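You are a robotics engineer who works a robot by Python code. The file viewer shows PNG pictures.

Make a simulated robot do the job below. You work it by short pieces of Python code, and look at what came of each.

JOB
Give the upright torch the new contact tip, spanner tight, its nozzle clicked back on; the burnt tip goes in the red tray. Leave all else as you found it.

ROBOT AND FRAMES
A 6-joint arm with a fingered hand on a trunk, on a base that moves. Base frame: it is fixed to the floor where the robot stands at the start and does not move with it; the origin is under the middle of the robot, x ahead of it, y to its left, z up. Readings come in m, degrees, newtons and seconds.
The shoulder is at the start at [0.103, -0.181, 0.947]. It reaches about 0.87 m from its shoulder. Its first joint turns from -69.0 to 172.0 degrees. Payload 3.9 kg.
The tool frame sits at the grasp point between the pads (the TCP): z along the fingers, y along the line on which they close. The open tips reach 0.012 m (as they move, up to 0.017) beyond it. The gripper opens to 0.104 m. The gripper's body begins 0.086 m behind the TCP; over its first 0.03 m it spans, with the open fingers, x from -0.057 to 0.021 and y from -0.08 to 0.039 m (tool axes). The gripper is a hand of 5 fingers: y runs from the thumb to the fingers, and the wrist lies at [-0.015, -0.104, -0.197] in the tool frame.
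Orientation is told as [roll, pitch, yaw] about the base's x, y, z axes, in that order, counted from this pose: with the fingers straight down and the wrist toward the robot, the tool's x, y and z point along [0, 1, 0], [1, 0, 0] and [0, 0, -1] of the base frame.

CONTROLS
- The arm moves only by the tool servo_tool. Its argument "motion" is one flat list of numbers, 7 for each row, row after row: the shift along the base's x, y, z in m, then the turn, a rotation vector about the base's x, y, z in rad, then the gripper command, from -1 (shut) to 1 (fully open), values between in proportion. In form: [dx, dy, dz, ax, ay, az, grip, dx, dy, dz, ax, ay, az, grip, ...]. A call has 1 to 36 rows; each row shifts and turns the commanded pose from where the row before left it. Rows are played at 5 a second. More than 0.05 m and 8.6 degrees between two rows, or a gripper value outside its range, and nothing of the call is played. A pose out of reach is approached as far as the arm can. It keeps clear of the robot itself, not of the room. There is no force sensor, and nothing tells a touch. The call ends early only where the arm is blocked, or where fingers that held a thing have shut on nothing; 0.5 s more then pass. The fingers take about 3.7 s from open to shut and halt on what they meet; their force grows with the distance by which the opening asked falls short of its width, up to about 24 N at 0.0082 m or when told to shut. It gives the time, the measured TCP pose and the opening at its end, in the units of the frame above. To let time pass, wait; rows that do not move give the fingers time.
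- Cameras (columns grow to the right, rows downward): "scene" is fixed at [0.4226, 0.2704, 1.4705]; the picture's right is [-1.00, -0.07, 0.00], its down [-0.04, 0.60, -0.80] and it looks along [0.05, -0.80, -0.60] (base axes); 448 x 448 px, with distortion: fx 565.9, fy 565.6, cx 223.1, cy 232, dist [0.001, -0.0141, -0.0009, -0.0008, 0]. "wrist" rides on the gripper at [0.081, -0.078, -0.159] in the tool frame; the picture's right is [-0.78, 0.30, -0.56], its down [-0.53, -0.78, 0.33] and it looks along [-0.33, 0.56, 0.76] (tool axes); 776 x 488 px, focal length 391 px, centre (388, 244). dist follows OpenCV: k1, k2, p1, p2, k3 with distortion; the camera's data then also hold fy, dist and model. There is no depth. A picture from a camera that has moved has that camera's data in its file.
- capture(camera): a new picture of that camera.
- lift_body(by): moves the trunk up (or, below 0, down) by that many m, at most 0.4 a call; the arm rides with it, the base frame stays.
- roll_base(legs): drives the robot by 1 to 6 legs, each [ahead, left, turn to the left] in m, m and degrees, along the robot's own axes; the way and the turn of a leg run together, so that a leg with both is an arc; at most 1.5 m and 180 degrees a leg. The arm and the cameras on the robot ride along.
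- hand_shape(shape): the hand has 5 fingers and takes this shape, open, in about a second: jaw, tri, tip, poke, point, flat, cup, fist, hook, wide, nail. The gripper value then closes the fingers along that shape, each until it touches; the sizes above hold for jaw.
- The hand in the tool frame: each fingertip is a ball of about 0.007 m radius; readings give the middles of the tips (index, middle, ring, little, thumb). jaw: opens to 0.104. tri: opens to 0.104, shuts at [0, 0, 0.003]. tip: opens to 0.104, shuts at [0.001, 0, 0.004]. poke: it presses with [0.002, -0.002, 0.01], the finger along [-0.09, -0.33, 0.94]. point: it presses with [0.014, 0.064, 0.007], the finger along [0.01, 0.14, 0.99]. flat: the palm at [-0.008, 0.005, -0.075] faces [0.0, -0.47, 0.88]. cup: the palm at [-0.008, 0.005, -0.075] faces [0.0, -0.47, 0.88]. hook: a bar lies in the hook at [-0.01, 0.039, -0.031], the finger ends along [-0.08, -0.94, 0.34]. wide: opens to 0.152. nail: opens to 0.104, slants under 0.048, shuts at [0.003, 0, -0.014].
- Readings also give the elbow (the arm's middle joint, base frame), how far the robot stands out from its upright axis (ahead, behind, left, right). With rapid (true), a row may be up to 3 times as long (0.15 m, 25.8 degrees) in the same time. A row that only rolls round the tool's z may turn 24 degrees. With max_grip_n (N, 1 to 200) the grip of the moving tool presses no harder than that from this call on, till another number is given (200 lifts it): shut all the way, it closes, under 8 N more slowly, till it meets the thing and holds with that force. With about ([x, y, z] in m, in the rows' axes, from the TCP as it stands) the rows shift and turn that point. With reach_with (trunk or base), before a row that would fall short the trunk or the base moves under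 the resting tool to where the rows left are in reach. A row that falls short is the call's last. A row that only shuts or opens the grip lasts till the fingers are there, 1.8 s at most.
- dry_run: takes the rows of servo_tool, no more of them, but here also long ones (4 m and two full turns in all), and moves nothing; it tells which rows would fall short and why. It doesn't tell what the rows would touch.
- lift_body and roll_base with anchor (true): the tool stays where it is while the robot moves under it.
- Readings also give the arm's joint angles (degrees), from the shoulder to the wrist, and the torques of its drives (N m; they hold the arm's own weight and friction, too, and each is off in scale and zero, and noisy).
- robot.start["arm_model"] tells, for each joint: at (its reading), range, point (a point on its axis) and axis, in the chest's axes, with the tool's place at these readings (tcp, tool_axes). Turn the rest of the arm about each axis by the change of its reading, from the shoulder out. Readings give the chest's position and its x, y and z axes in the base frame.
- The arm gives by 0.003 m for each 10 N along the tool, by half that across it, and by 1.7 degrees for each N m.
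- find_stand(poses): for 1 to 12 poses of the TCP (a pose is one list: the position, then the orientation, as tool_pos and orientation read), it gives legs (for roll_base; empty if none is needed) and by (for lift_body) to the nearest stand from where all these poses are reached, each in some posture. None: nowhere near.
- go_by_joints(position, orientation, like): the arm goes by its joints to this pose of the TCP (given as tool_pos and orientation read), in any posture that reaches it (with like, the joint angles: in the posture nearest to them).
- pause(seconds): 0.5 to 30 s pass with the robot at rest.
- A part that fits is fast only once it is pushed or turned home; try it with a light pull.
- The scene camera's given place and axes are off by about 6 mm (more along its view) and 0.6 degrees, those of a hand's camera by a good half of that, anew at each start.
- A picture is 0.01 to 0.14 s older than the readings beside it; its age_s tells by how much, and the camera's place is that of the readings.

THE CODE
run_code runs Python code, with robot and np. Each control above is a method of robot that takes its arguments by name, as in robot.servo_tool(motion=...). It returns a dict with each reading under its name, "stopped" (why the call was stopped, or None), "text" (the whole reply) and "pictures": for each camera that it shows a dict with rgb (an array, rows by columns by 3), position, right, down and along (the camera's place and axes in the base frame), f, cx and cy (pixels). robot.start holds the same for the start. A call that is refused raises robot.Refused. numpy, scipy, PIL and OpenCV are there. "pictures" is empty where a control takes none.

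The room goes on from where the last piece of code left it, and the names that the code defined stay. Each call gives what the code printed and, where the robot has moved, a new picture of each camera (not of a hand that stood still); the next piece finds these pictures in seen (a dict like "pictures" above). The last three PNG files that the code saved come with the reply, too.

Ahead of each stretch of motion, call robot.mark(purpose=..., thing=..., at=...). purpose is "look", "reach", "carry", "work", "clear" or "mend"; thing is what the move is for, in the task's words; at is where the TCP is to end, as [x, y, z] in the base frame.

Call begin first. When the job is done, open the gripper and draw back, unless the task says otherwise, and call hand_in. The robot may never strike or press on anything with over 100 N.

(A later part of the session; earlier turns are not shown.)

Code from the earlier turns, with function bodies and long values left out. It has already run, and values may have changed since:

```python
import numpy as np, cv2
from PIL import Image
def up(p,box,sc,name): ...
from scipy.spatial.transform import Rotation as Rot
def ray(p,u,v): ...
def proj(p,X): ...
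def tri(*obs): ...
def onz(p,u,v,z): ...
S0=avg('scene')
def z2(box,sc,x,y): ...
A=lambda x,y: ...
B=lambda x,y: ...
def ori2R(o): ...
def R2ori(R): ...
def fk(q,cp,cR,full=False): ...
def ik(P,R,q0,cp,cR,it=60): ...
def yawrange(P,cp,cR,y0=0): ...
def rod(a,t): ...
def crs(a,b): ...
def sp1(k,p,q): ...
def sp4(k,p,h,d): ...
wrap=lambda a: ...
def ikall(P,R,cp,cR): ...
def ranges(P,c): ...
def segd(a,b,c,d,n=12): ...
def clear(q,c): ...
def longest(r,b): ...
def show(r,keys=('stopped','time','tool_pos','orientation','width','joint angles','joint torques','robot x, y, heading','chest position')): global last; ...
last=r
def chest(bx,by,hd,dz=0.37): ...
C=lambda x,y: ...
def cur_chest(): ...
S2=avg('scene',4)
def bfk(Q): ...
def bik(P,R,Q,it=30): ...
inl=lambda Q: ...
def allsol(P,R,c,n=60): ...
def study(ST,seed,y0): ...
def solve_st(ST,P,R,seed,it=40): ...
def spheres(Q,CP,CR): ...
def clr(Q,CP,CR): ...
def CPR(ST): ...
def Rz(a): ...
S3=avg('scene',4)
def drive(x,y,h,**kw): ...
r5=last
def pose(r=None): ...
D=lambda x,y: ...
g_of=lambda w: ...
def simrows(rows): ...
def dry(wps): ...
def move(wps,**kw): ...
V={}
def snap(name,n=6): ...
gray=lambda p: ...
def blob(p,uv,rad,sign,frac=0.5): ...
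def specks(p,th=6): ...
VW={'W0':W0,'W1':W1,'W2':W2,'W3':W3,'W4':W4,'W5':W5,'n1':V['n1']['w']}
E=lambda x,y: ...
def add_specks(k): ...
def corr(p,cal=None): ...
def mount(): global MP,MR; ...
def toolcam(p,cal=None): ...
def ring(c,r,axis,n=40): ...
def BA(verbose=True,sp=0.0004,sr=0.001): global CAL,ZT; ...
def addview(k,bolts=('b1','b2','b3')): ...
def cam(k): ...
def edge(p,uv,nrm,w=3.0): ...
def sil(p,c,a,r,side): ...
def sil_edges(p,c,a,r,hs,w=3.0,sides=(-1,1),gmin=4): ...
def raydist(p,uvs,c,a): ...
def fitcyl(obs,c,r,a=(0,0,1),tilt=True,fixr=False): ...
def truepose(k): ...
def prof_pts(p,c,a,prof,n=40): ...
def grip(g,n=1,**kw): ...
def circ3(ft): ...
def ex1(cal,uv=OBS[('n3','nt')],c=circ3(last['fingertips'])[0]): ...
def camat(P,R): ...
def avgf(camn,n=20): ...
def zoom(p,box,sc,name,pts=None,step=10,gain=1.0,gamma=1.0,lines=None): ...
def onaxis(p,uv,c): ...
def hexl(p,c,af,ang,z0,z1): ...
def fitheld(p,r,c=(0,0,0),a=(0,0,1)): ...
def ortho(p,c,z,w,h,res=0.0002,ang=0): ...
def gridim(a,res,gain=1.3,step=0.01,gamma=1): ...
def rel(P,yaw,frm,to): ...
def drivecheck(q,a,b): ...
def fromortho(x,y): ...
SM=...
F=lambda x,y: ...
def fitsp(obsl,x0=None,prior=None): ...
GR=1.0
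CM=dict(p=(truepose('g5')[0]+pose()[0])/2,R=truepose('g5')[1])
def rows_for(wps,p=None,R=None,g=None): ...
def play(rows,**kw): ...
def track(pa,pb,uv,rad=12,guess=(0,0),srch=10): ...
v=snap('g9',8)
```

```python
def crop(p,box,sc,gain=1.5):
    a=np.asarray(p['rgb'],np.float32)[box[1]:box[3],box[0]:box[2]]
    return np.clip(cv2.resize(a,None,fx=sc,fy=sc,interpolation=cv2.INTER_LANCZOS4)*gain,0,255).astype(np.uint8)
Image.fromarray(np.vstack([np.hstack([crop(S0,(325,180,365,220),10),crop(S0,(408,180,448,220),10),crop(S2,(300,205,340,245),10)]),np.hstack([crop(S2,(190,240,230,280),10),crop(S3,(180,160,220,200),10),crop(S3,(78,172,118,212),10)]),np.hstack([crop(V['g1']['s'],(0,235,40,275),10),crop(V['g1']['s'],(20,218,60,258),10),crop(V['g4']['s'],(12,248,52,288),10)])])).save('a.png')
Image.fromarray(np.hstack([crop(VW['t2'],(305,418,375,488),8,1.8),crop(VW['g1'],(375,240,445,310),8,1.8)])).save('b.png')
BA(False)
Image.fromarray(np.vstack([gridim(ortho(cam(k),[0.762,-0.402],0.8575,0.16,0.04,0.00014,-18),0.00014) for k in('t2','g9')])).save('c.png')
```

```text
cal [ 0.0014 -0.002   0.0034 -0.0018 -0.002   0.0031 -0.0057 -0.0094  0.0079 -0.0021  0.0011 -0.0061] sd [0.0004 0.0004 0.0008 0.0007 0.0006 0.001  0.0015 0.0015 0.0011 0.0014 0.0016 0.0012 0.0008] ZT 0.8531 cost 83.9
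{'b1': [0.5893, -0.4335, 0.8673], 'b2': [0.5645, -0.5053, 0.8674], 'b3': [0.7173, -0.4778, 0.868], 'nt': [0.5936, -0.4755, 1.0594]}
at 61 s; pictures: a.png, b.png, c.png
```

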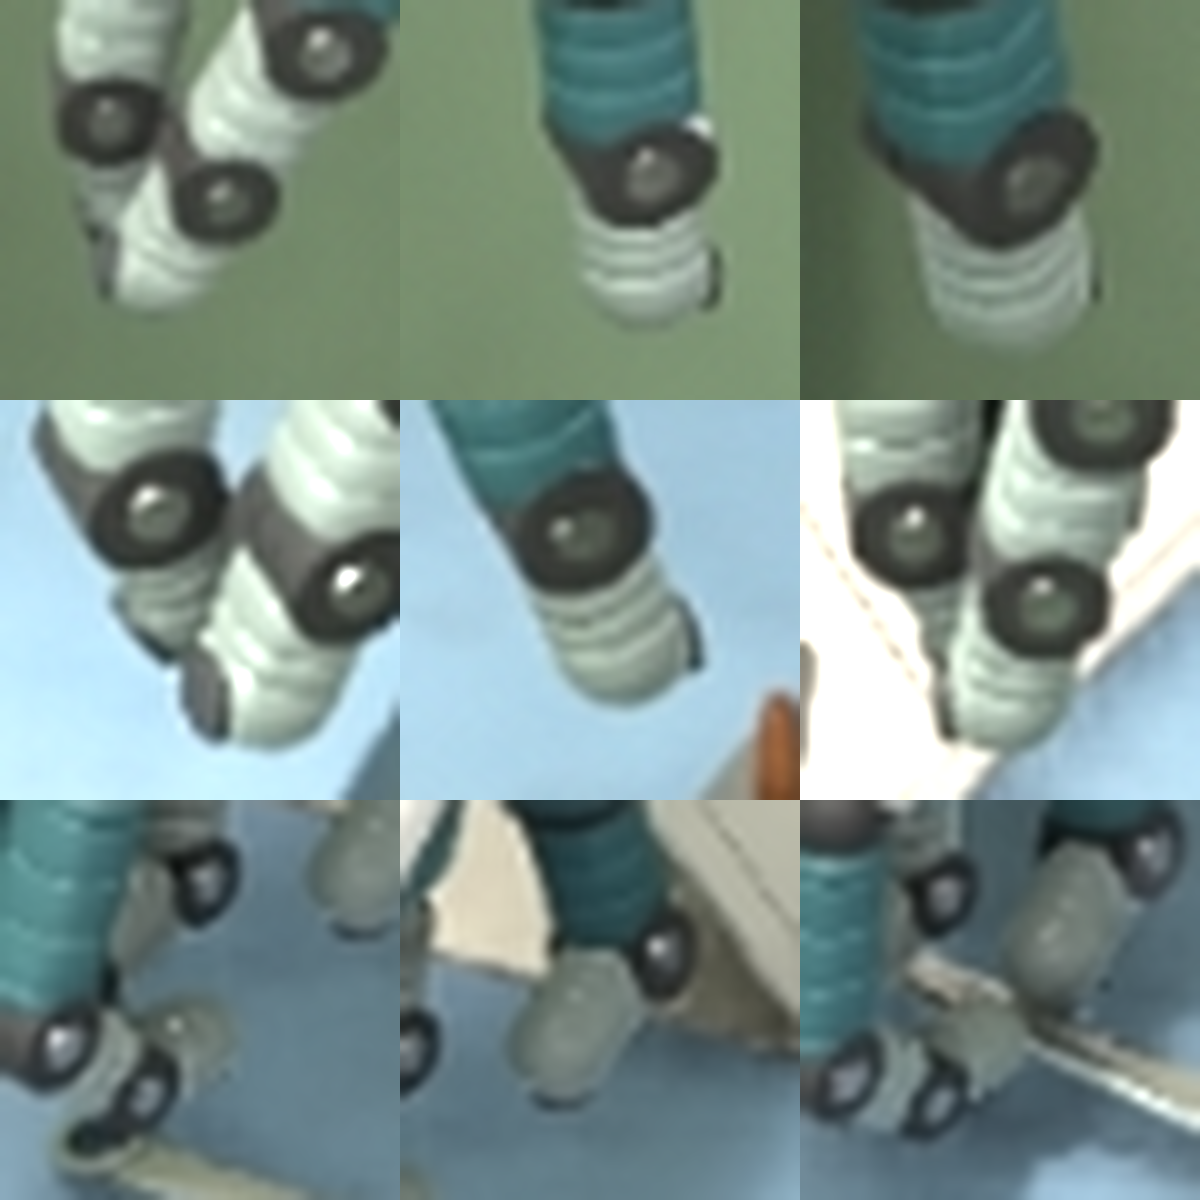

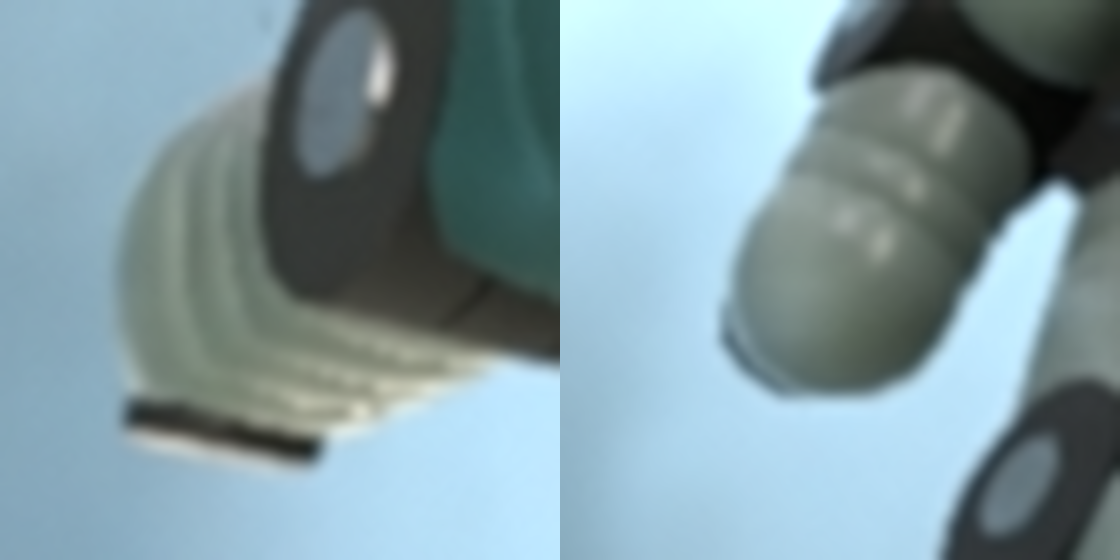

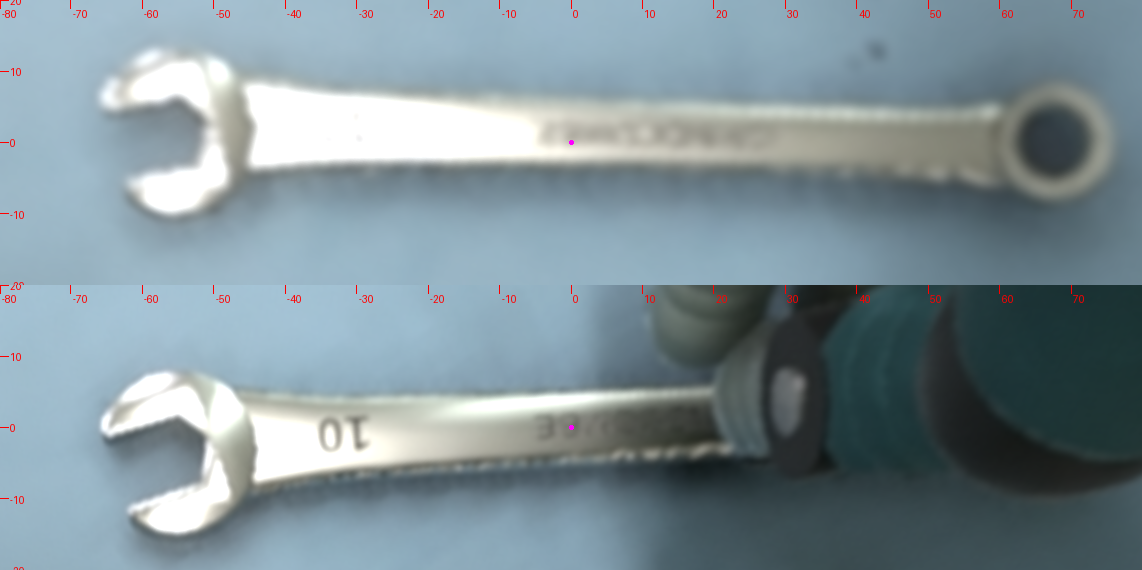

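```python
TC=np.array([0.645,-0.232])
Image.fromarray(np.vstack([np.hstack([gridim(ortho(cam(k),TC,z,0.13,0.18,0.00033,-19),0.00033,1.5,0.02) for k in('W5','t2','S')]) for z in(0.8795,)])).save('a.png')
cA=(np.array(r5['chest position']),np.array(r5['chest axes']).T)
for y in(50,60,71,80):
    for P_ in([0.645,-0.27,0.885],[0.645,-0.27,1.0],[0.655,-0.205,0.885]):
        print(y,P_,[q.round().tolist() for q in allsol(P_,ori2R([0,0,y]),cA) if q[5]<0 and q[1]<80],[q.round().tolist() for q in allsol(P_,ori2R([0,0,y]),cur_chest()) if q[5]<0 and q[1]<80])
```

```text
50 [0.645, -0.27, 0.885] [[40.0, -9.0, 0.0, 55.0, 22.0, -70.0, -52.0]] [[-16.0, 42.0, 0.0, 117.0, 60.0, -62.0, -34.0]]
50 [0.645, -0.27, 1.0] [[42.0, -10.0, 0.0, 72.0, 19.0, -88.0, -44.0]] []
50 [0.655, -0.205, 0.885] [[43.0, -15.0, 0.0, 46.0, 16.0, -64.0, -49.0]] [[-11.0, 24.0, 0.0, 120.0, 46.0, -76.0, -36.0]]
60 [0.645, -0.27, 0.885] [[44.0, -7.0, 0.0, 47.0, 27.0, -73.0, -62.0]] [[-13.0, 43.0, 0.0, 114.0, 67.0, -68.0, -46.0]]
60 [0.645, -0.27, 1.0] [[45.0, -9.0, 0.0, 67.0, 25.0, -91.0, -53.0]] [[-20.0, 78.0, 0.0, 128.0, 84.0, -47.0, -28.0]]
60 [0.655, -0.205, 0.885] [[49.0, -14.0, 0.0, 37.0, 23.0, -66.0, -60.0]] [[-8.0, 25.0, 0.0, 117.0, 52.0, -80.0, -45.0]]
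71 [0.645, -0.27, 0.885] [[52.0, -6.0, 0.0, 34.0, 32.0, -74.0, -75.0]] [[-8.0, 41.0, 0.0, 111.0, 72.0, -76.0, -57.0]]
71 [0.645, -0.27, 1.0] [[49.0, -7.0, 0.0, 60.0, 30.0, -94.0, -63.0]] [[-11.0, 67.0, 0.0, 124.0, 89.0, -65.0, -42.0]]
71 [0.655, -0.205, 0.885] [] [[-4.0, 26.0, 0.0, 114.0, 58.0, -86.0, -55.0]]
80 [0.645, -0.27, 0.885] [] [[-5.0, 40.0, 0.0, 108.0, 74.0, -84.0, -66.0]]
80 [0.645, -0.27, 1.0] [[54.0, -7.0, 0.0, 52.0, 32.0, -96.0, -72.0]] [[-5.0, 61.0, 0.0, 121.0, 91.0, -77.0, -51.0]]
80 [0.655, -0.205, 0.885] [] [[-1.0, 25.0, 0.0, 111.0, 61.0, -92.0, -63.0]]
at 61 s; pictures: a.png
```

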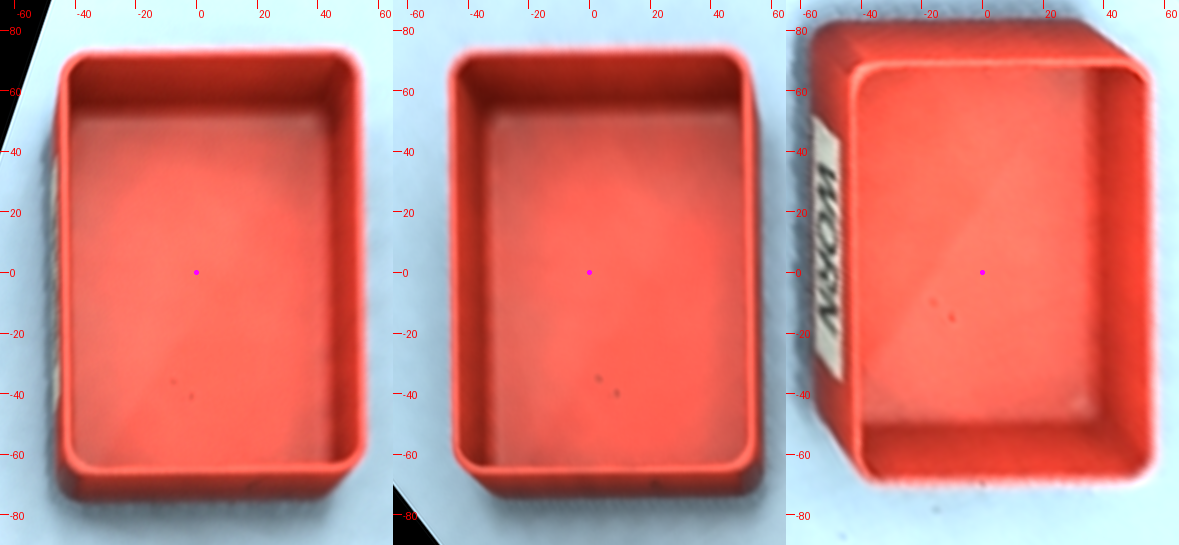

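```python
SPG=np.array([0.762,-0.402,0])+Rz(-18)@np.array([0.002,0.0003,0])
Rg=ori2R([0,0,72.5]);Pg=SPG-Rg@np.array([0.003,-0.0022,0])
robot.mark(purpose='mend',thing='spanner',at=[*Pg[:2].tolist(),0.843])
r=robot.hand_shape(shape='nail');show(r);GR=1.0
r=move([(Pg+[0,0,0.868],Rg,g_of(0.035),0.001),(Pg+[0,0,0.856],Rg,g_of(0.021),0.003),(Pg+[0,0,0.8425],Rg,None,0.003)],max_grip_n=200)
v=snap('h1',8);addview('h1');print(truepose('h1')[0])
zoom(v['w'],(230,170,480,420),4,'b.png',step=20,gain=1.4)
```

```text
stopped: None | time: 61.9 | tool_pos: [0.7788, -0.4081, 0.8795] | orientation: [0.2, -0.2, 73.8] | width: 0.0965 | joint angles: [35.7, 34.5, 0.0, 48.7, 64.3, -92.2, -93.1] | joint torques: [14.8, 9.63, -0.1, 6.01, -0.01, -0.07, -0.04] | robot x, y, heading: [0.2936, 0.0137, 1.6] | chest position: [0.2652, 0.0099, 1.3477]
stopped: None | time: 67.9 | tool_pos: [0.7693, -0.4001, 0.8436] | orientation: [0.1, 0.0, 72.6] | width: 0.0212 | joint angles: [33.0, 33.0, 0.0, 46.8, 64.1, -87.6, -95.0] | joint torques: [14.63, 9.44, -0.15, 6.02, -0.04, -0.03, -0.05]
  dev mm [1.8 1.  1.1] deg [0.  0.1 0.1] tips [[0.0024, 0.0177, -0.0143], [-0.0083, -0.0034, -0.0475], [0.0014, -0.0179, -0.0146]]
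[ 0.76867427 -0.39982187  0.84328519]
at 68 s; pictures: scene, wrist, b.png
```

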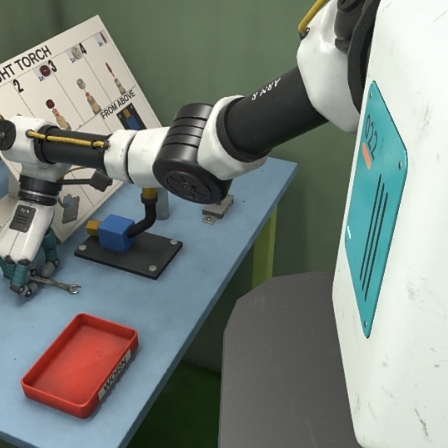

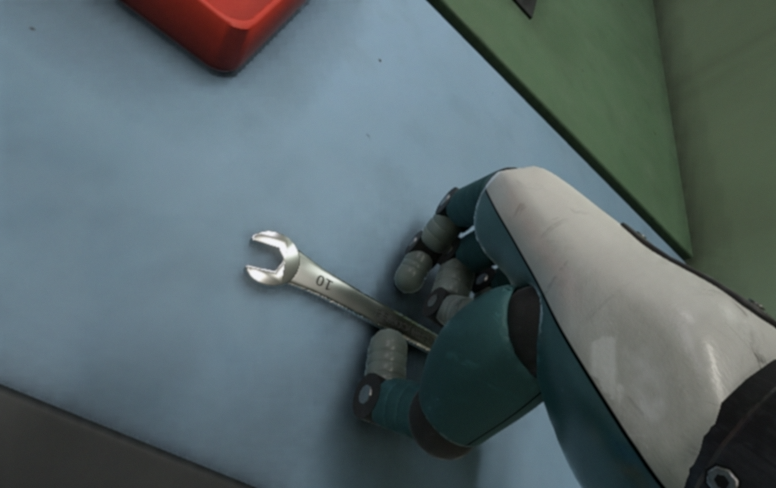

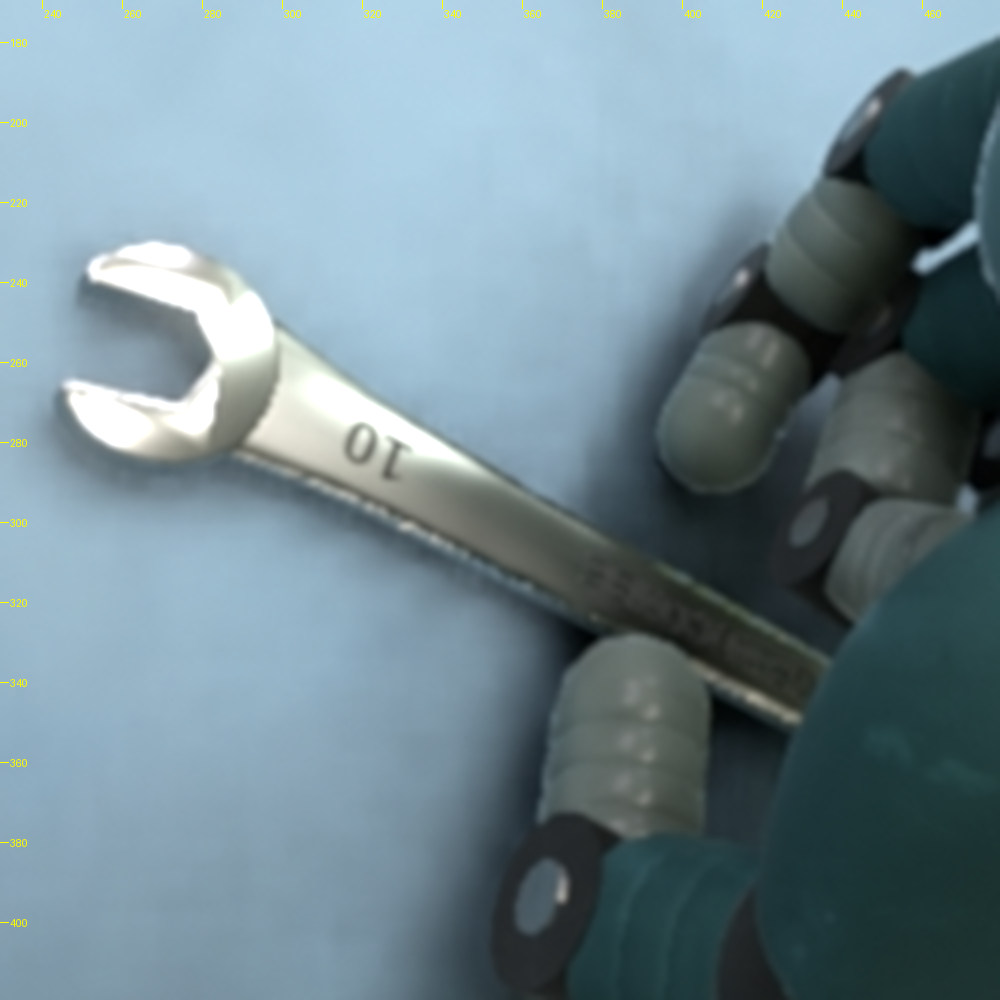

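```python
r=play([[-0.001,-0.0005,-0.0028,0,0,0,GR],[0,0,0,0,0,0,GR],[0,0,0,0,0,0,-1],[0,0,0,0,0,0,-1]],max_grip_n=6)
v=snap('h2',8);addview('h2');print(truepose('h2')[0])
zoom(v['w'],(230,170,480,420),4,'b.png',step=20,gain=1.4)
zoom(v['s'],(0,220,100,310),9,'a.png',step=20,gain=1.3)
```

```text
stopped: None | time: 70.3 | tool_pos: [0.7682, -0.4013, 0.8427] | orientation: [-0.1, -0.1, 72.4] | width: 0.0079 | joint angles: [33.4, 33.0, 0.0, 45.8, 64.1, -87.4, -95.7] | joint torques: [11.53, 9.17, -0.15, 4.56, -0.46, -0.12, -0.05]
  dev mm [1.7 0.3 3. ] deg [ 0.1 -0.1 -0.1] tips [[0.003, 0.0098, -0.0143], [-0.0079, -0.0036, -0.0526], [0.0028, -0.0111, -0.0151]]
[ 0.76936493 -0.40076057  0.84269685]
at 70 s; pictures: scene, wrist, b.png, a.png
```

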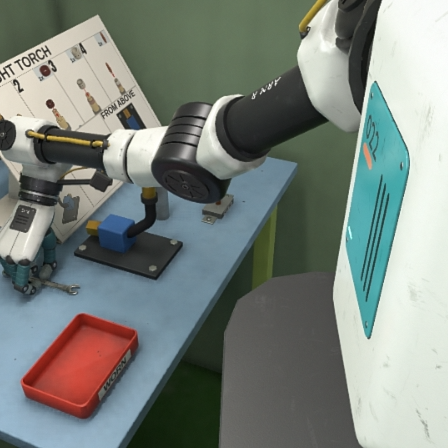

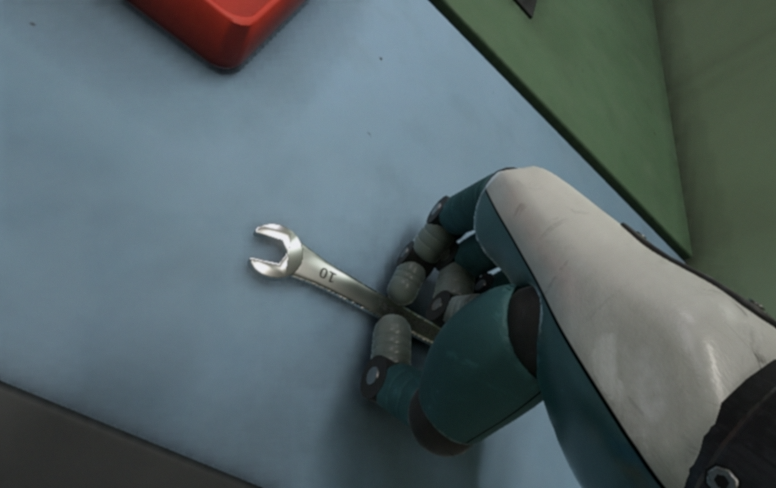

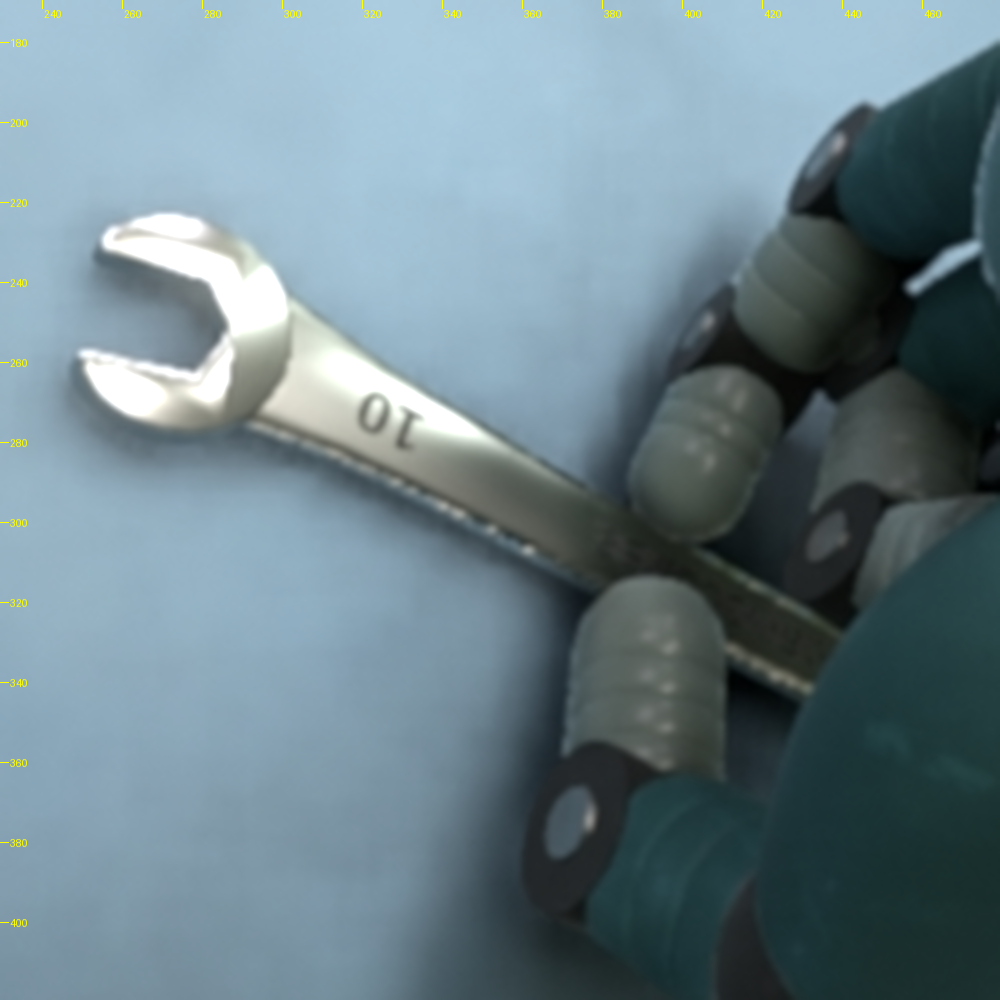

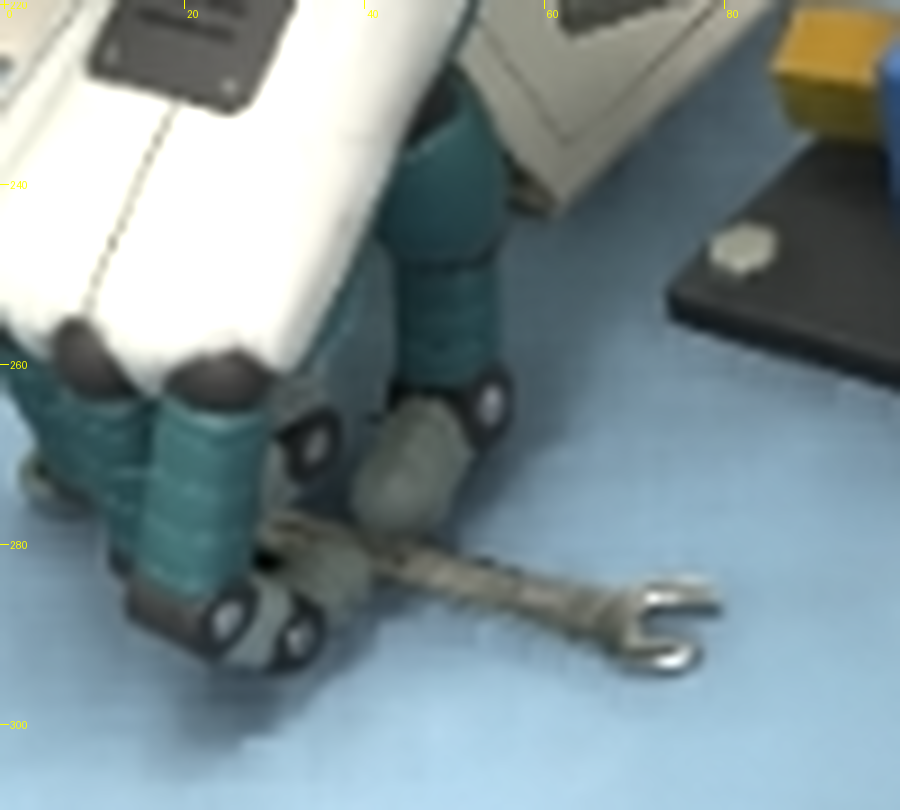

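```python
robot.mark(purpose='carry',thing='spanner',at=[0.644,-0.258,0.873])
r=play([[0,0,0,0,0,0,-1],[0,0,0.003,0,0,0,-1],[0,0,0.004,0,0,0,-1],[0,0,0.006,0,0,0,-1],[0,0,0.008,0,0,0,-1]],max_grip_n=12)
v=snap('h3',5);addview('h3');print(truepose('h3')[0])
zoom(v['w'],(230,170,480,420),4,'b.png',step=20,gain=1.4)
zoom(v['s'],(0,220,100,310),9,'a.png',step=20,gain=1.3)
```

```text
stopped: None | time: 72.4 | tool_pos: [0.7682, -0.4009, 0.8628] | orientation: [0.0, 0.0, 72.4] | width: 0.0033 | joint angles: [30.7, 34.6, 0.0, 53.2, 66.0, -89.5, -91.0] | joint torques: [13.98, 9.83, -0.06, 5.96, -0.01, -0.05, -0.04]
  dev mm [1.7 0.7 2.1] deg [-0.  -0.  -0.1] tips [[0.0042, 0.008, -0.015], [-0.0079, -0.002, -0.0579], [0.003, -0.0121, -0.0142]]
[ 0.76796921 -0.40065742  0.86241848]
at 72 s; pictures: scene, wrist, b.png, a.png
```

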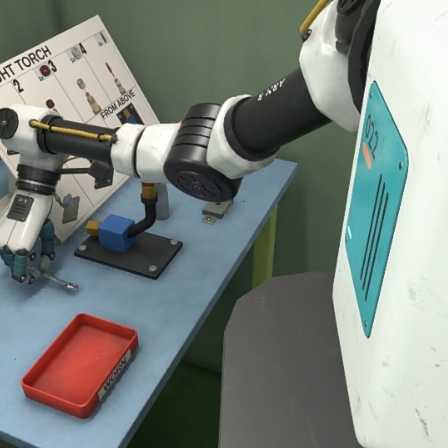

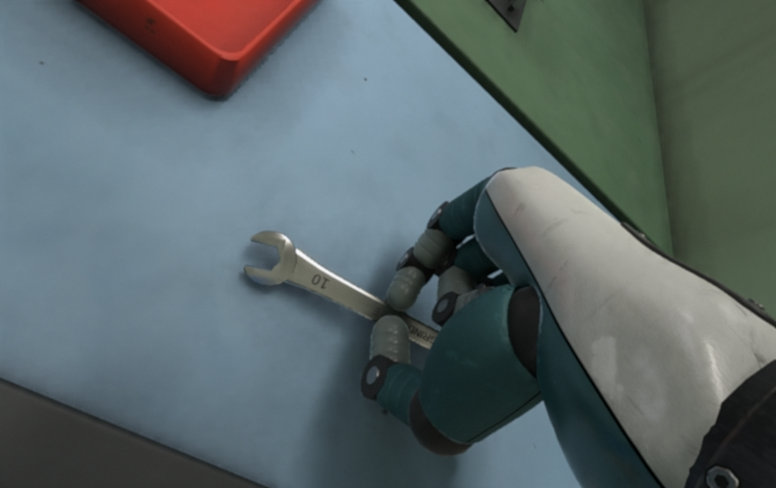

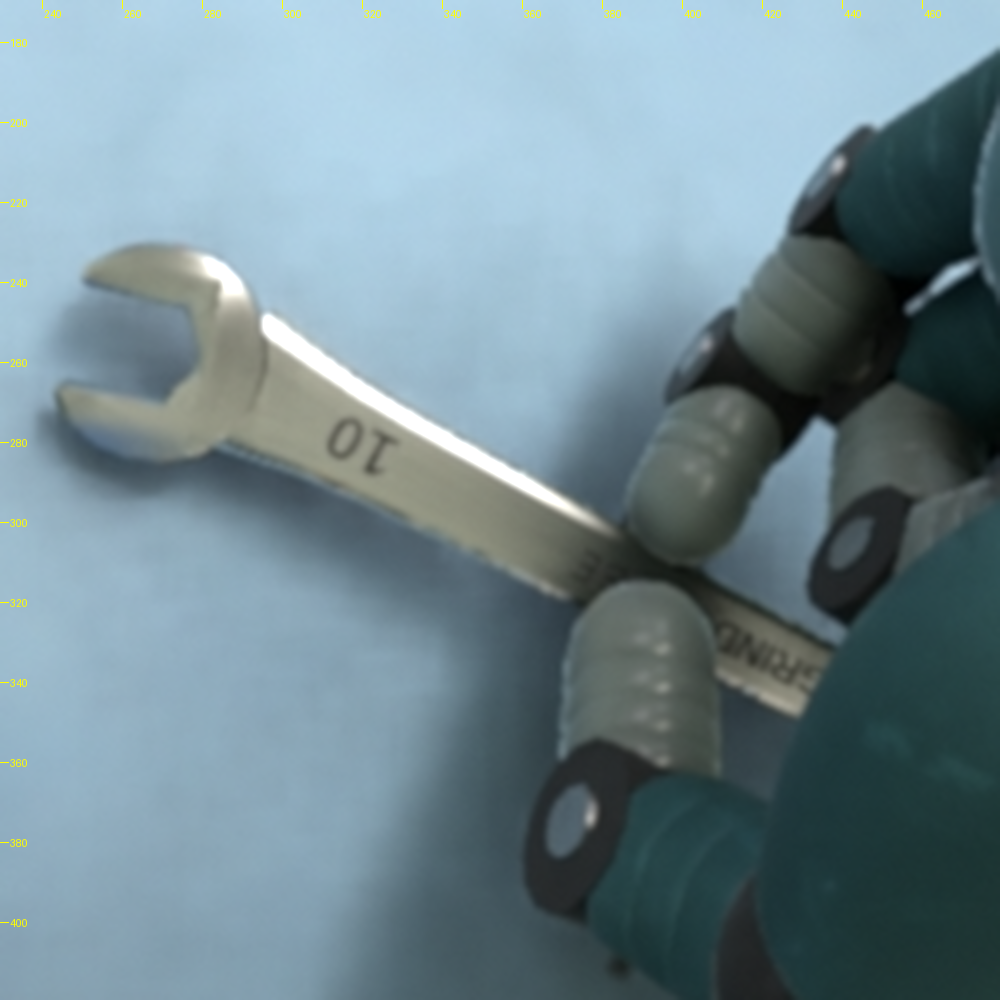

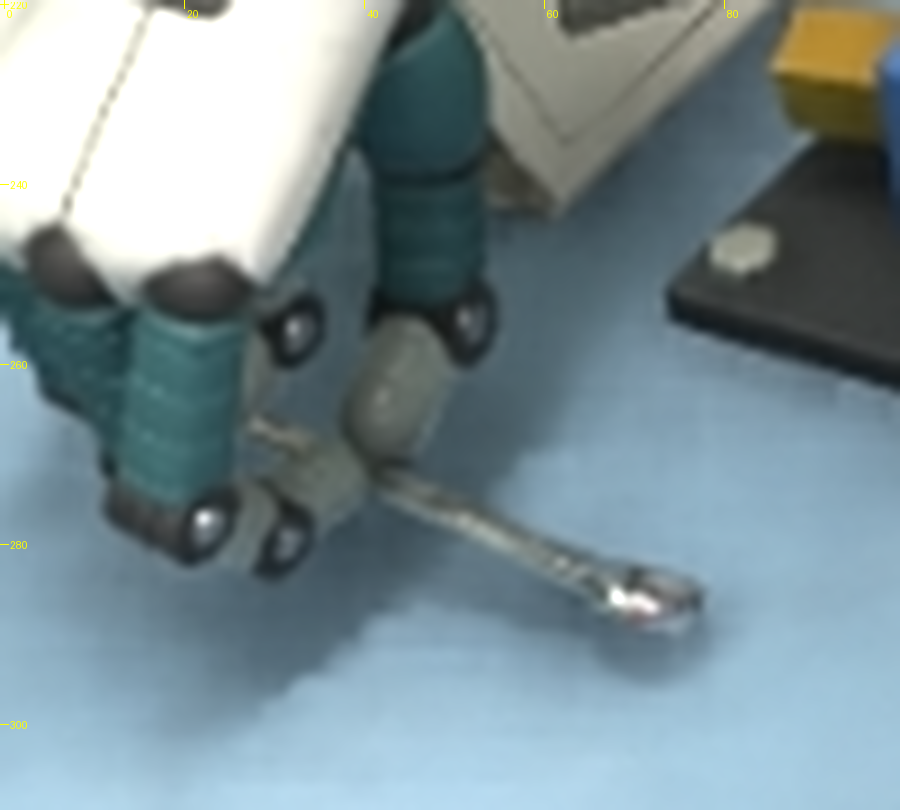

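```python
def sync(k=None):
    p,R=pose()
    if k: p2,R2=truepose(k);p=(p+p2)/2;R=Rot.from_matrix([R,R2]).mean().as_matrix()
    CM['p'],CM['R']=p,R
sync('h3')
wps=[([0.765,-0.395,0.885],72.4,None,0.008),([0.745,-0.365,0.908],72,None,0.015),([0.66,-0.275,0.908],70.5,None,0.022),([0.6447,-0.2571,0.898],70.3,None,0.01)]
sm=simrows(rows_for(wps));dry(wps+[([0.6447,-0.2571,0.872],70.3)])
if not sm['bad'] and sm['torch']>0.02:
    r=move(wps);v=snap('h4',5);addview('h4')
    zoom(v['w'],(200,120,500,420),3.5,'b.png',step=20,gain=1.4)
    zoom(v['s'],(10,280,160,425),7,'a.png',step=20,gain=1.3)
```

```text
{'n': 17, 'bad': [], 'q': [-9.0, 37.0, 0.0, 111.0, 68.0, -77.0, -57.0], 'torch': 0.028, 'card': 0.059, 'block': 0.072, 'newtip': 0.261, 'noz': 0.156, 'wall': 0.366, 'table': 0.151}
every row is in reach
fingertips at the last pose, as now bent (base frame): [[0.642, -0.249, 0.886], [0.65, -0.262, 0.929], [0.666, -0.269, 0.936], [0.676, -0.275, 0.942], [0.637, -0.268, 0.885]]
stopped: None | time: 75.8 | tool_pos: [0.6416, -0.2575, 0.8984] | orientation: [-0.1, 0.0, 70.3] | width: 0.0027 | joint angles: [-9.9, 41.9, 0.0, 115.4, 70.6, -75.9, -52.8] | joint torques: [6.36, 9.77, -0.04, 5.75, -0.25, 0.52, -0.02]
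  dev mm [-3.1 -0.4  0.4] deg [-0.  -0.1  0. ] tips [[0.0042, 0.008, -0.015], [-0.0085, -0.0021, -0.0593], [0.003, -0.0121, -0.0142]]
at 76 s; pictures: scene, wrist, b.png, a.png
```

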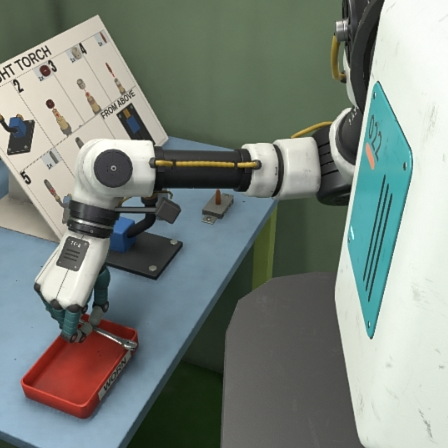

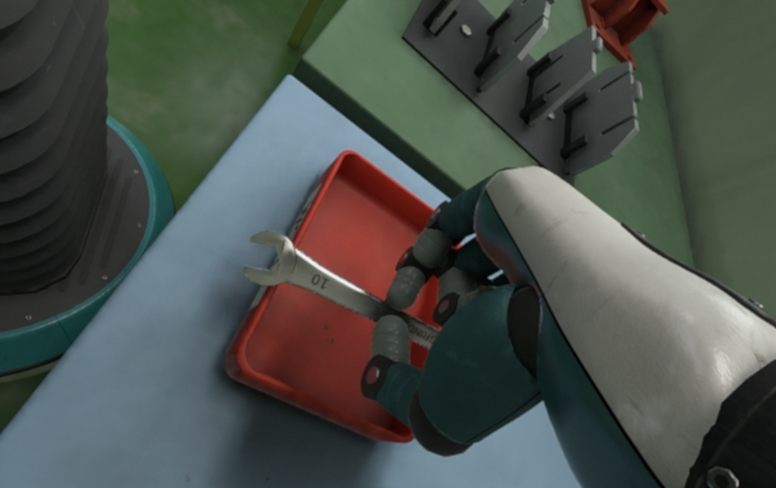

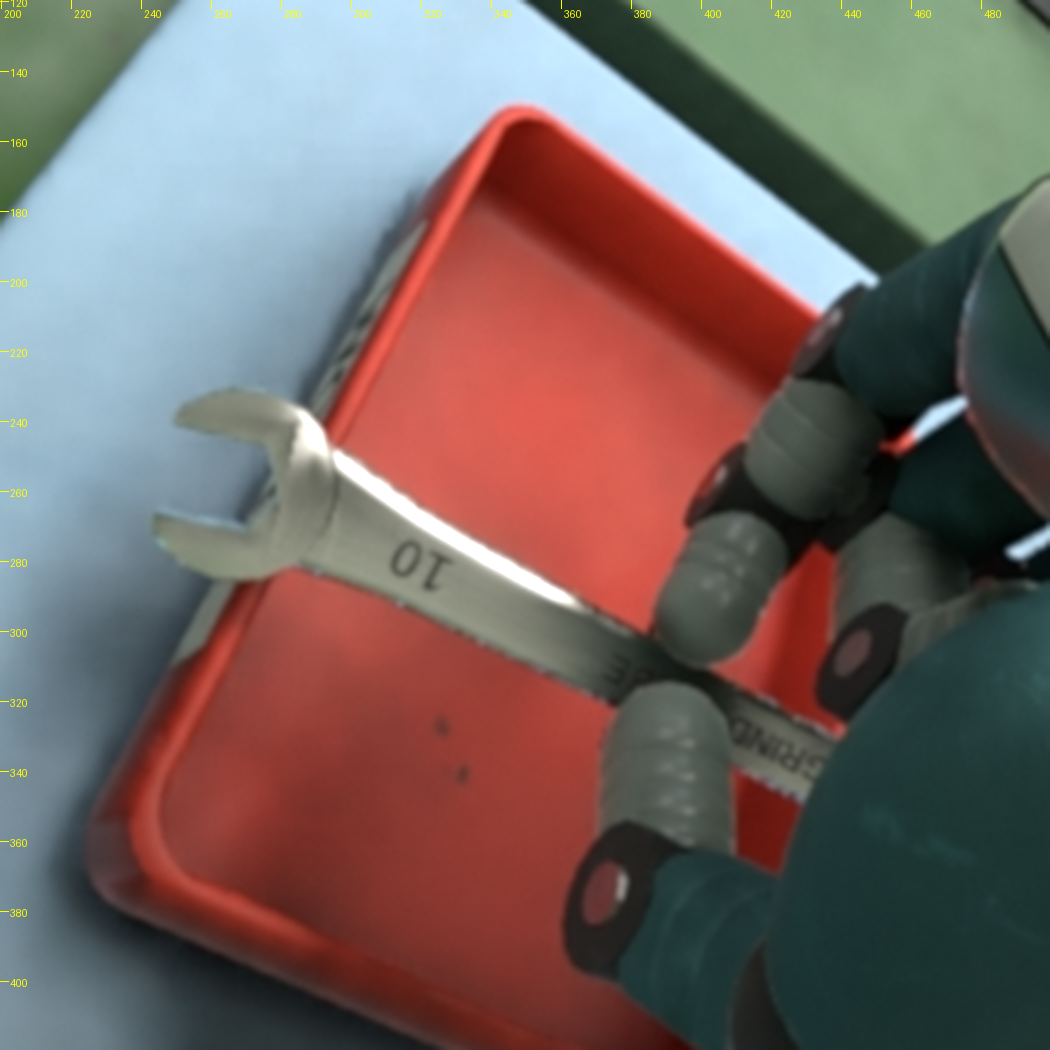

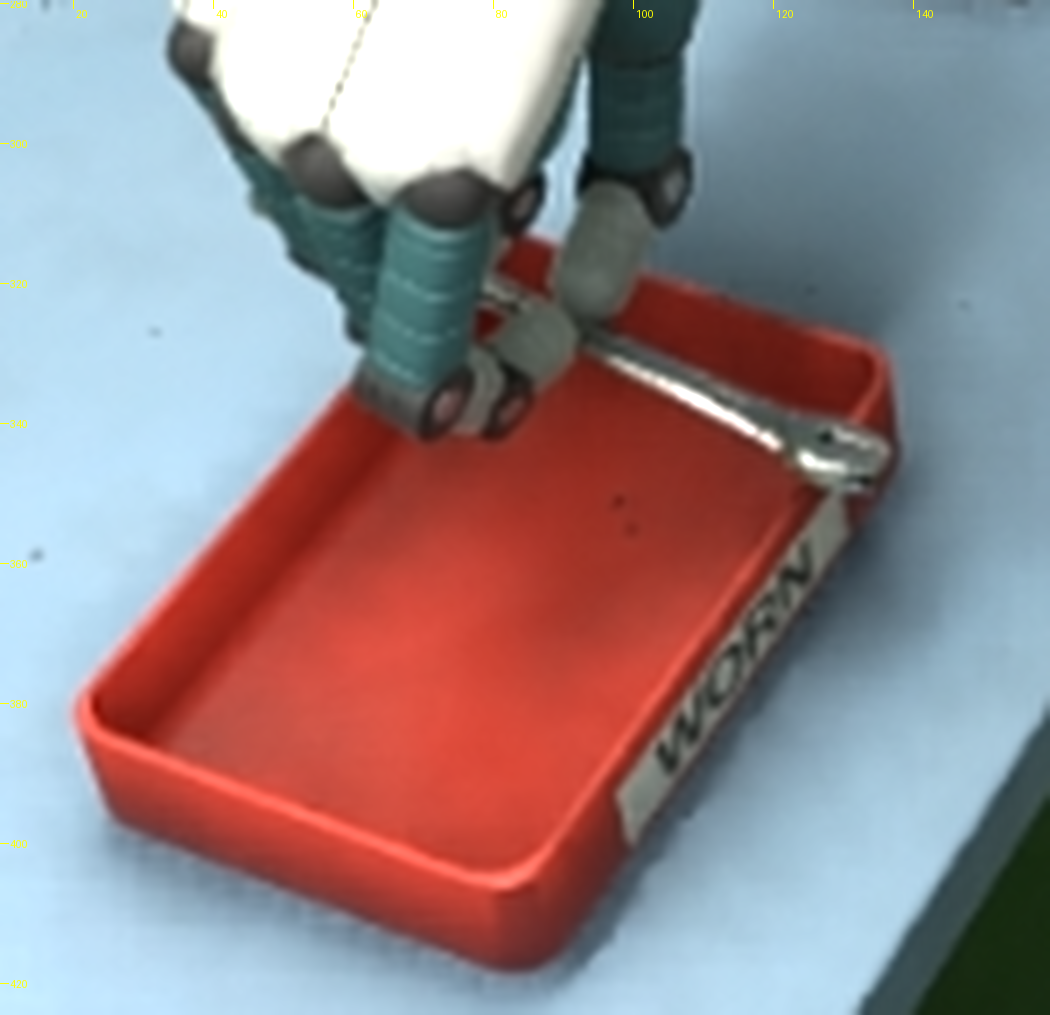

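```python
c4=corr(VW['h4']);F=lambda x,y:z2((200,120),3.5,x,y)
obs=dict(A=F(178,422),B=F(270,440),C=F(277,492),D=F(247,527),E=F(155,514),O=F(406,560))
p4,R4=truepose('h4');Gm=np.array([0.060,0,-0.002]);Gt=np.array([0.0035,-0.002,-0.0125])
x=fitsp([(c4,SM[k],np.array(uv),1) for k,uv in obs.items()],np.r_[p4+R4@[0.06,0,0],0,0,0],prior=lambda o,Rr:(o+Rr@Gm-p4-R4@Gt)*200)
n2=Rz(-18.2)[:,0]
rim=np.mean([onz(c4,*F(*a),0.882)@n2 for a in[(435,230),(355,385),(200,675)]]);print('rim n',rim,'head n',x[:3]@n2,'expected rim',np.array([0.6509,-0.2317,0])@n2-0.0485)
sh=rim-0.0128-x[:3]@n2;print(sh)
assert abs(sh)<0.008
r=move([(CM['p']+n2*sh+[0,0,-0.012],None,None,0.006),(np.r_[(CM['p']+n2*sh)[:2],0.8725],None,None,0.003)])
v=snap('h5',4)
zoom(v['s'],(10,280,160,425),7,'a.png',step=20,gain=1.3)
```

```text
[ 0.5833 -0.2388  0.9028] yaw,pitch,roll [-2.3 -9.6 38.8] sd [0.0003 0.0004 0.001 ] [1.  1.7 3.4] res 1.64
rim n 0.6399244538657514 head n 0.6286763918570603 expected rim 0.6422048089566806
-0.001551937991308927
stopped: None | time: 77.7 | tool_pos: [0.6419, -0.2557, 0.8745] | orientation: [0.0, -0.1, 70.2] | width: 0.0031 | joint angles: [-9.6, 37.9, 0.0, 111.8, 68.0, -76.4, -56.6] | joint torques: [5.84, 8.31, -0.09, 5.24, -0.31, 0.44, -0.11]
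  dev mm [-1.3  0.9  2. ] deg [ 0.1 -0.  -0.1] tips [[0.0038, 0.0087, -0.014], [-0.0085, -0.0021, -0.0593], [0.0029, -0.0108, -0.0146]]
at 78 s; pictures: scene, wrist, a.png
```

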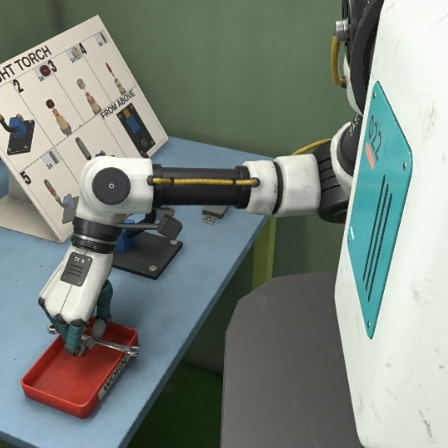

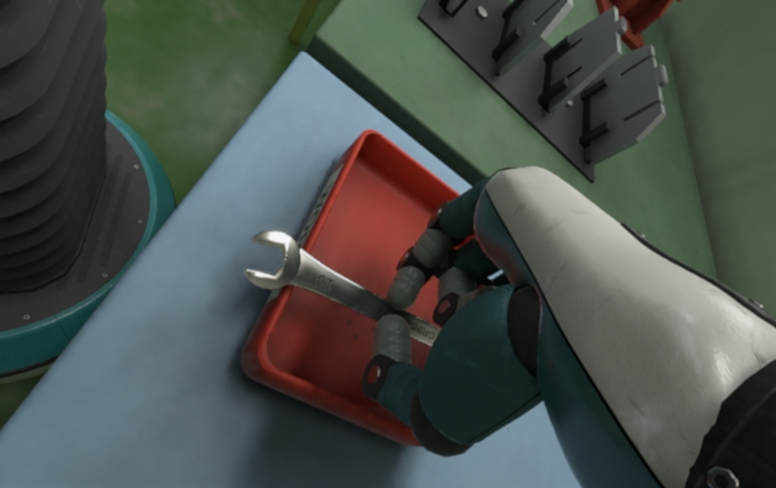

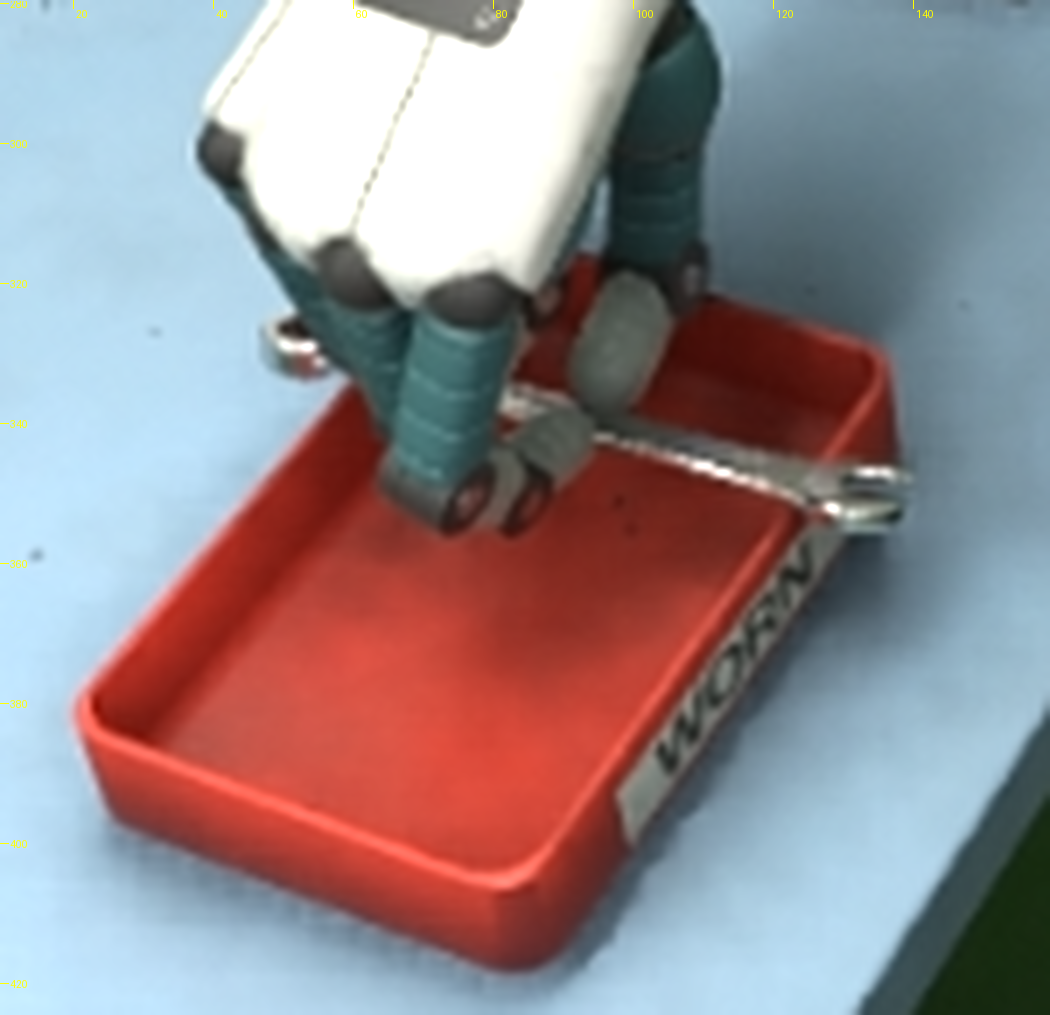

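```python
robot.mark(purpose='reach',thing='spanner',at=[0.656,-0.263,0.882])
r=play([[0,0,0,0,0,0,g_of(0.024)]]);sync()
r=move([([0.645,-0.257,0.895],None,None,0.011),([0.654,-0.262,0.925],71,g_of(0.04),0.016)],max_grip_n=200)
v=snap('h6',8);addview('h6')
Image.fromarray(np.vstack([gridim(ortho(p_,[0.6422,-0.2583],0.8855,0.16,0.05,0.00014,-18.2),0.00014) for p_ in(corr(v['w']),corr(v['s']))])).save('a.png')
cand=np.array([[0.047,-0.178,-3,0.37],[0.06,-0.16,0,0.37],[0.05,-0.165,2,0.37],[0.04,-0.17,4,0.37],[0.07,-0.14,-2,0.37]])
for a in study(cand,[30,20,0,110,50,-90,-20],55):print(a)
print(solve_st(cand,[0.657,-0.263,0.88],ori2R([0,0,71.8]),[52,-6,0,34,32,-74,-75])[:2])
ST=np.linspace([*last['robot x, y, heading'],0.37],cand[2],15);q=np.array([last['joint angles']])
for st in ST:
    q,ok,_=solve_st(st[None],CM['p'],CM['R'],q,12);print(ok,q.round(),clr(q,*CPR(st[None]))['torch'].round(3))
```

```text
stopped: None | time: 79.6 | tool_pos: [0.643, -0.2561, 0.8725] | orientation: [-0.1, -0.1, 70.2] | width: 0.0245 | joint angles: [-9.1, 37.3, 0.0, 111.2, 67.6, -76.7, -57.0] | joint torques: [6.57, 8.42, -0.12, 5.77, -0.24, 0.31, -0.06]
  dev mm [-0.2  0.5 -0. ] deg [ 0.1 -0.1 -0.1] tips [[0.0031, 0.0194, -0.0145], [-0.0075, -0.0039, -0.0465], [0.0032, -0.0203, -0.0147]]
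stopped: None | time: 81.0 | tool_pos: [0.652, -0.2622, 0.9253] | orientation: [0.2, 0.5, 71.0] | width: 0.04 | joint angles: [-7.1, 44.8, 0.0, 116.5, 73.3, -78.1, -50.4] | joint torques: [6.67, 9.42, -0.21, 5.16, -0.14, 0.4, -0.03]
  dev mm [-2.  -0.2  0.3] deg [-0.4  0.4 -0. ] tips [[0.0008, 0.0278, -0.0143], [-0.0075, -0.0039, -0.0465], [0.0009, -0.0277, -0.0155]]
{'st': [0.047, -0.178, -3.0, 0.37], 'n': 0.1, 'm': -0.15, 'rg': (-110, 85), 'hi': 1, 'cl': -1.0, 'nw': [1, 1, 1, 0], 'tr': [1, 1, 0], 'q': [39, 18, 0, 83, 49, -101, -48]}
{'st': [0.06, -0.16, 0.0, 0.37], 'n': 0.11, 'm': -0.13, 'rg': (-100, 85), 'hi': 1, 'cl': -1.0, 'nw': [1, 1, 1, 0], 'tr': [1, 1, 0], 'q': [34, 27, 0, 89, 57, -99, -44]}
{'st': [0.05, -0.165, 2.0, 0.37], 'n': 0.1, 'm': -0.14, 'rg': (-100, 85), 'hi': 1, 'cl': -1.0, 'nw': [1, 1, 1, 0], 'tr': [1, 1, 0], 'q': [34, 29, 0, 89, 58, -97, -43]}
{'st': [0.04, -0.17, 4.0, 0.37], 'n': 0.09, 'm': -0.15, 'rg': (-100, 90), 'hi': 1, 'cl': -1.0, 'nw': [1, 1, 1, 0], 'tr': [1, 1, 0], 'q': [33, 31, 0, 88, 59, -96, -42]}
{'st': [0.07, -0.14, -2.0, 0.37], 'n': 0.11, 'm': -0.11, 'rg': (-105, 85), 'hi': 1, 'cl': -1.0, 'nw': [1, 1, 1, 0], 'tr': [1, 1, 0], 'q': [35, 27, 0, 87, 58, -100, -47]}
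(array([[ 54.66734114,  -7.23479732,   0.        ,  27.92059145,  31.40947554, -71.00221591, -76.10471196],
       [ 48.93194988,  -2.95711746,   0.        ,  38.53965155,  33.80341852, -75.89424186, -74.86775356],
       [ 50.4559783 ,  -1.42854313,   0.        ,  35.70662325,  34.90513335, -74.31835426, -74.96294505],
       [ 52.28156002,   0.11265268,   0.        ,  32.21520993,  36.05695977, -72.5333214 , -75.35853216],
       [ 47.85953435,  -2.9722309 ,   0.        ,  40.59553573,  33.9385789 , -77.89003947, -75.99235616]]), array([False,  True,  True,  True,  True]))
[ True] [[ -5.  42.   0. 115.  72. -80. -52.]] [0.075]
[ True] [[ -1.  36.   0. 113.  68. -85. -52.]] [0.075]
[ True] [[  3.  30.   0. 111.  64. -89. -53.]] [0.075]
[ True] [[  7.  26.   0. 108.  60. -92. -54.]] [0.075]
[ True] [[ 11.  21.   0. 105.  56. -95. -55.]] [0.075]
[ True] [[ 14.  18.   0. 101.  53. -96. -56.]] [0.075]
[ True] [[ 17.  14.   0.  98.  49. -97. -57.]] [0.075]
[ True] [[ 20.  11.   0.  94.  46. -97. -59.]] [0.075]
[ True] [[ 24.   9.   0.  89.  43. -97. -60.]] [0.075]
[ True] [[ 27.   6.   0.  85.  41. -96. -61.]] [0.075]
[ True] [[ 30.   4.   0.  80.  39. -94. -62.]] [0.075]
[ True] [[ 34.   2.   0.  74.  37. -93. -63.]] [0.075]
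[ True] [[ 37.   1.   0.  68.  35. -90. -65.]] [0.075]
[ True] [[ 41.  -1.   0.  61.  34. -87. -66.]] [0.075]
[ True] [[ 46.  -2.   0.  52.  33. -84. -67.]] [0.075]
at 81 s; pictures: scene, wrist, a.png
```

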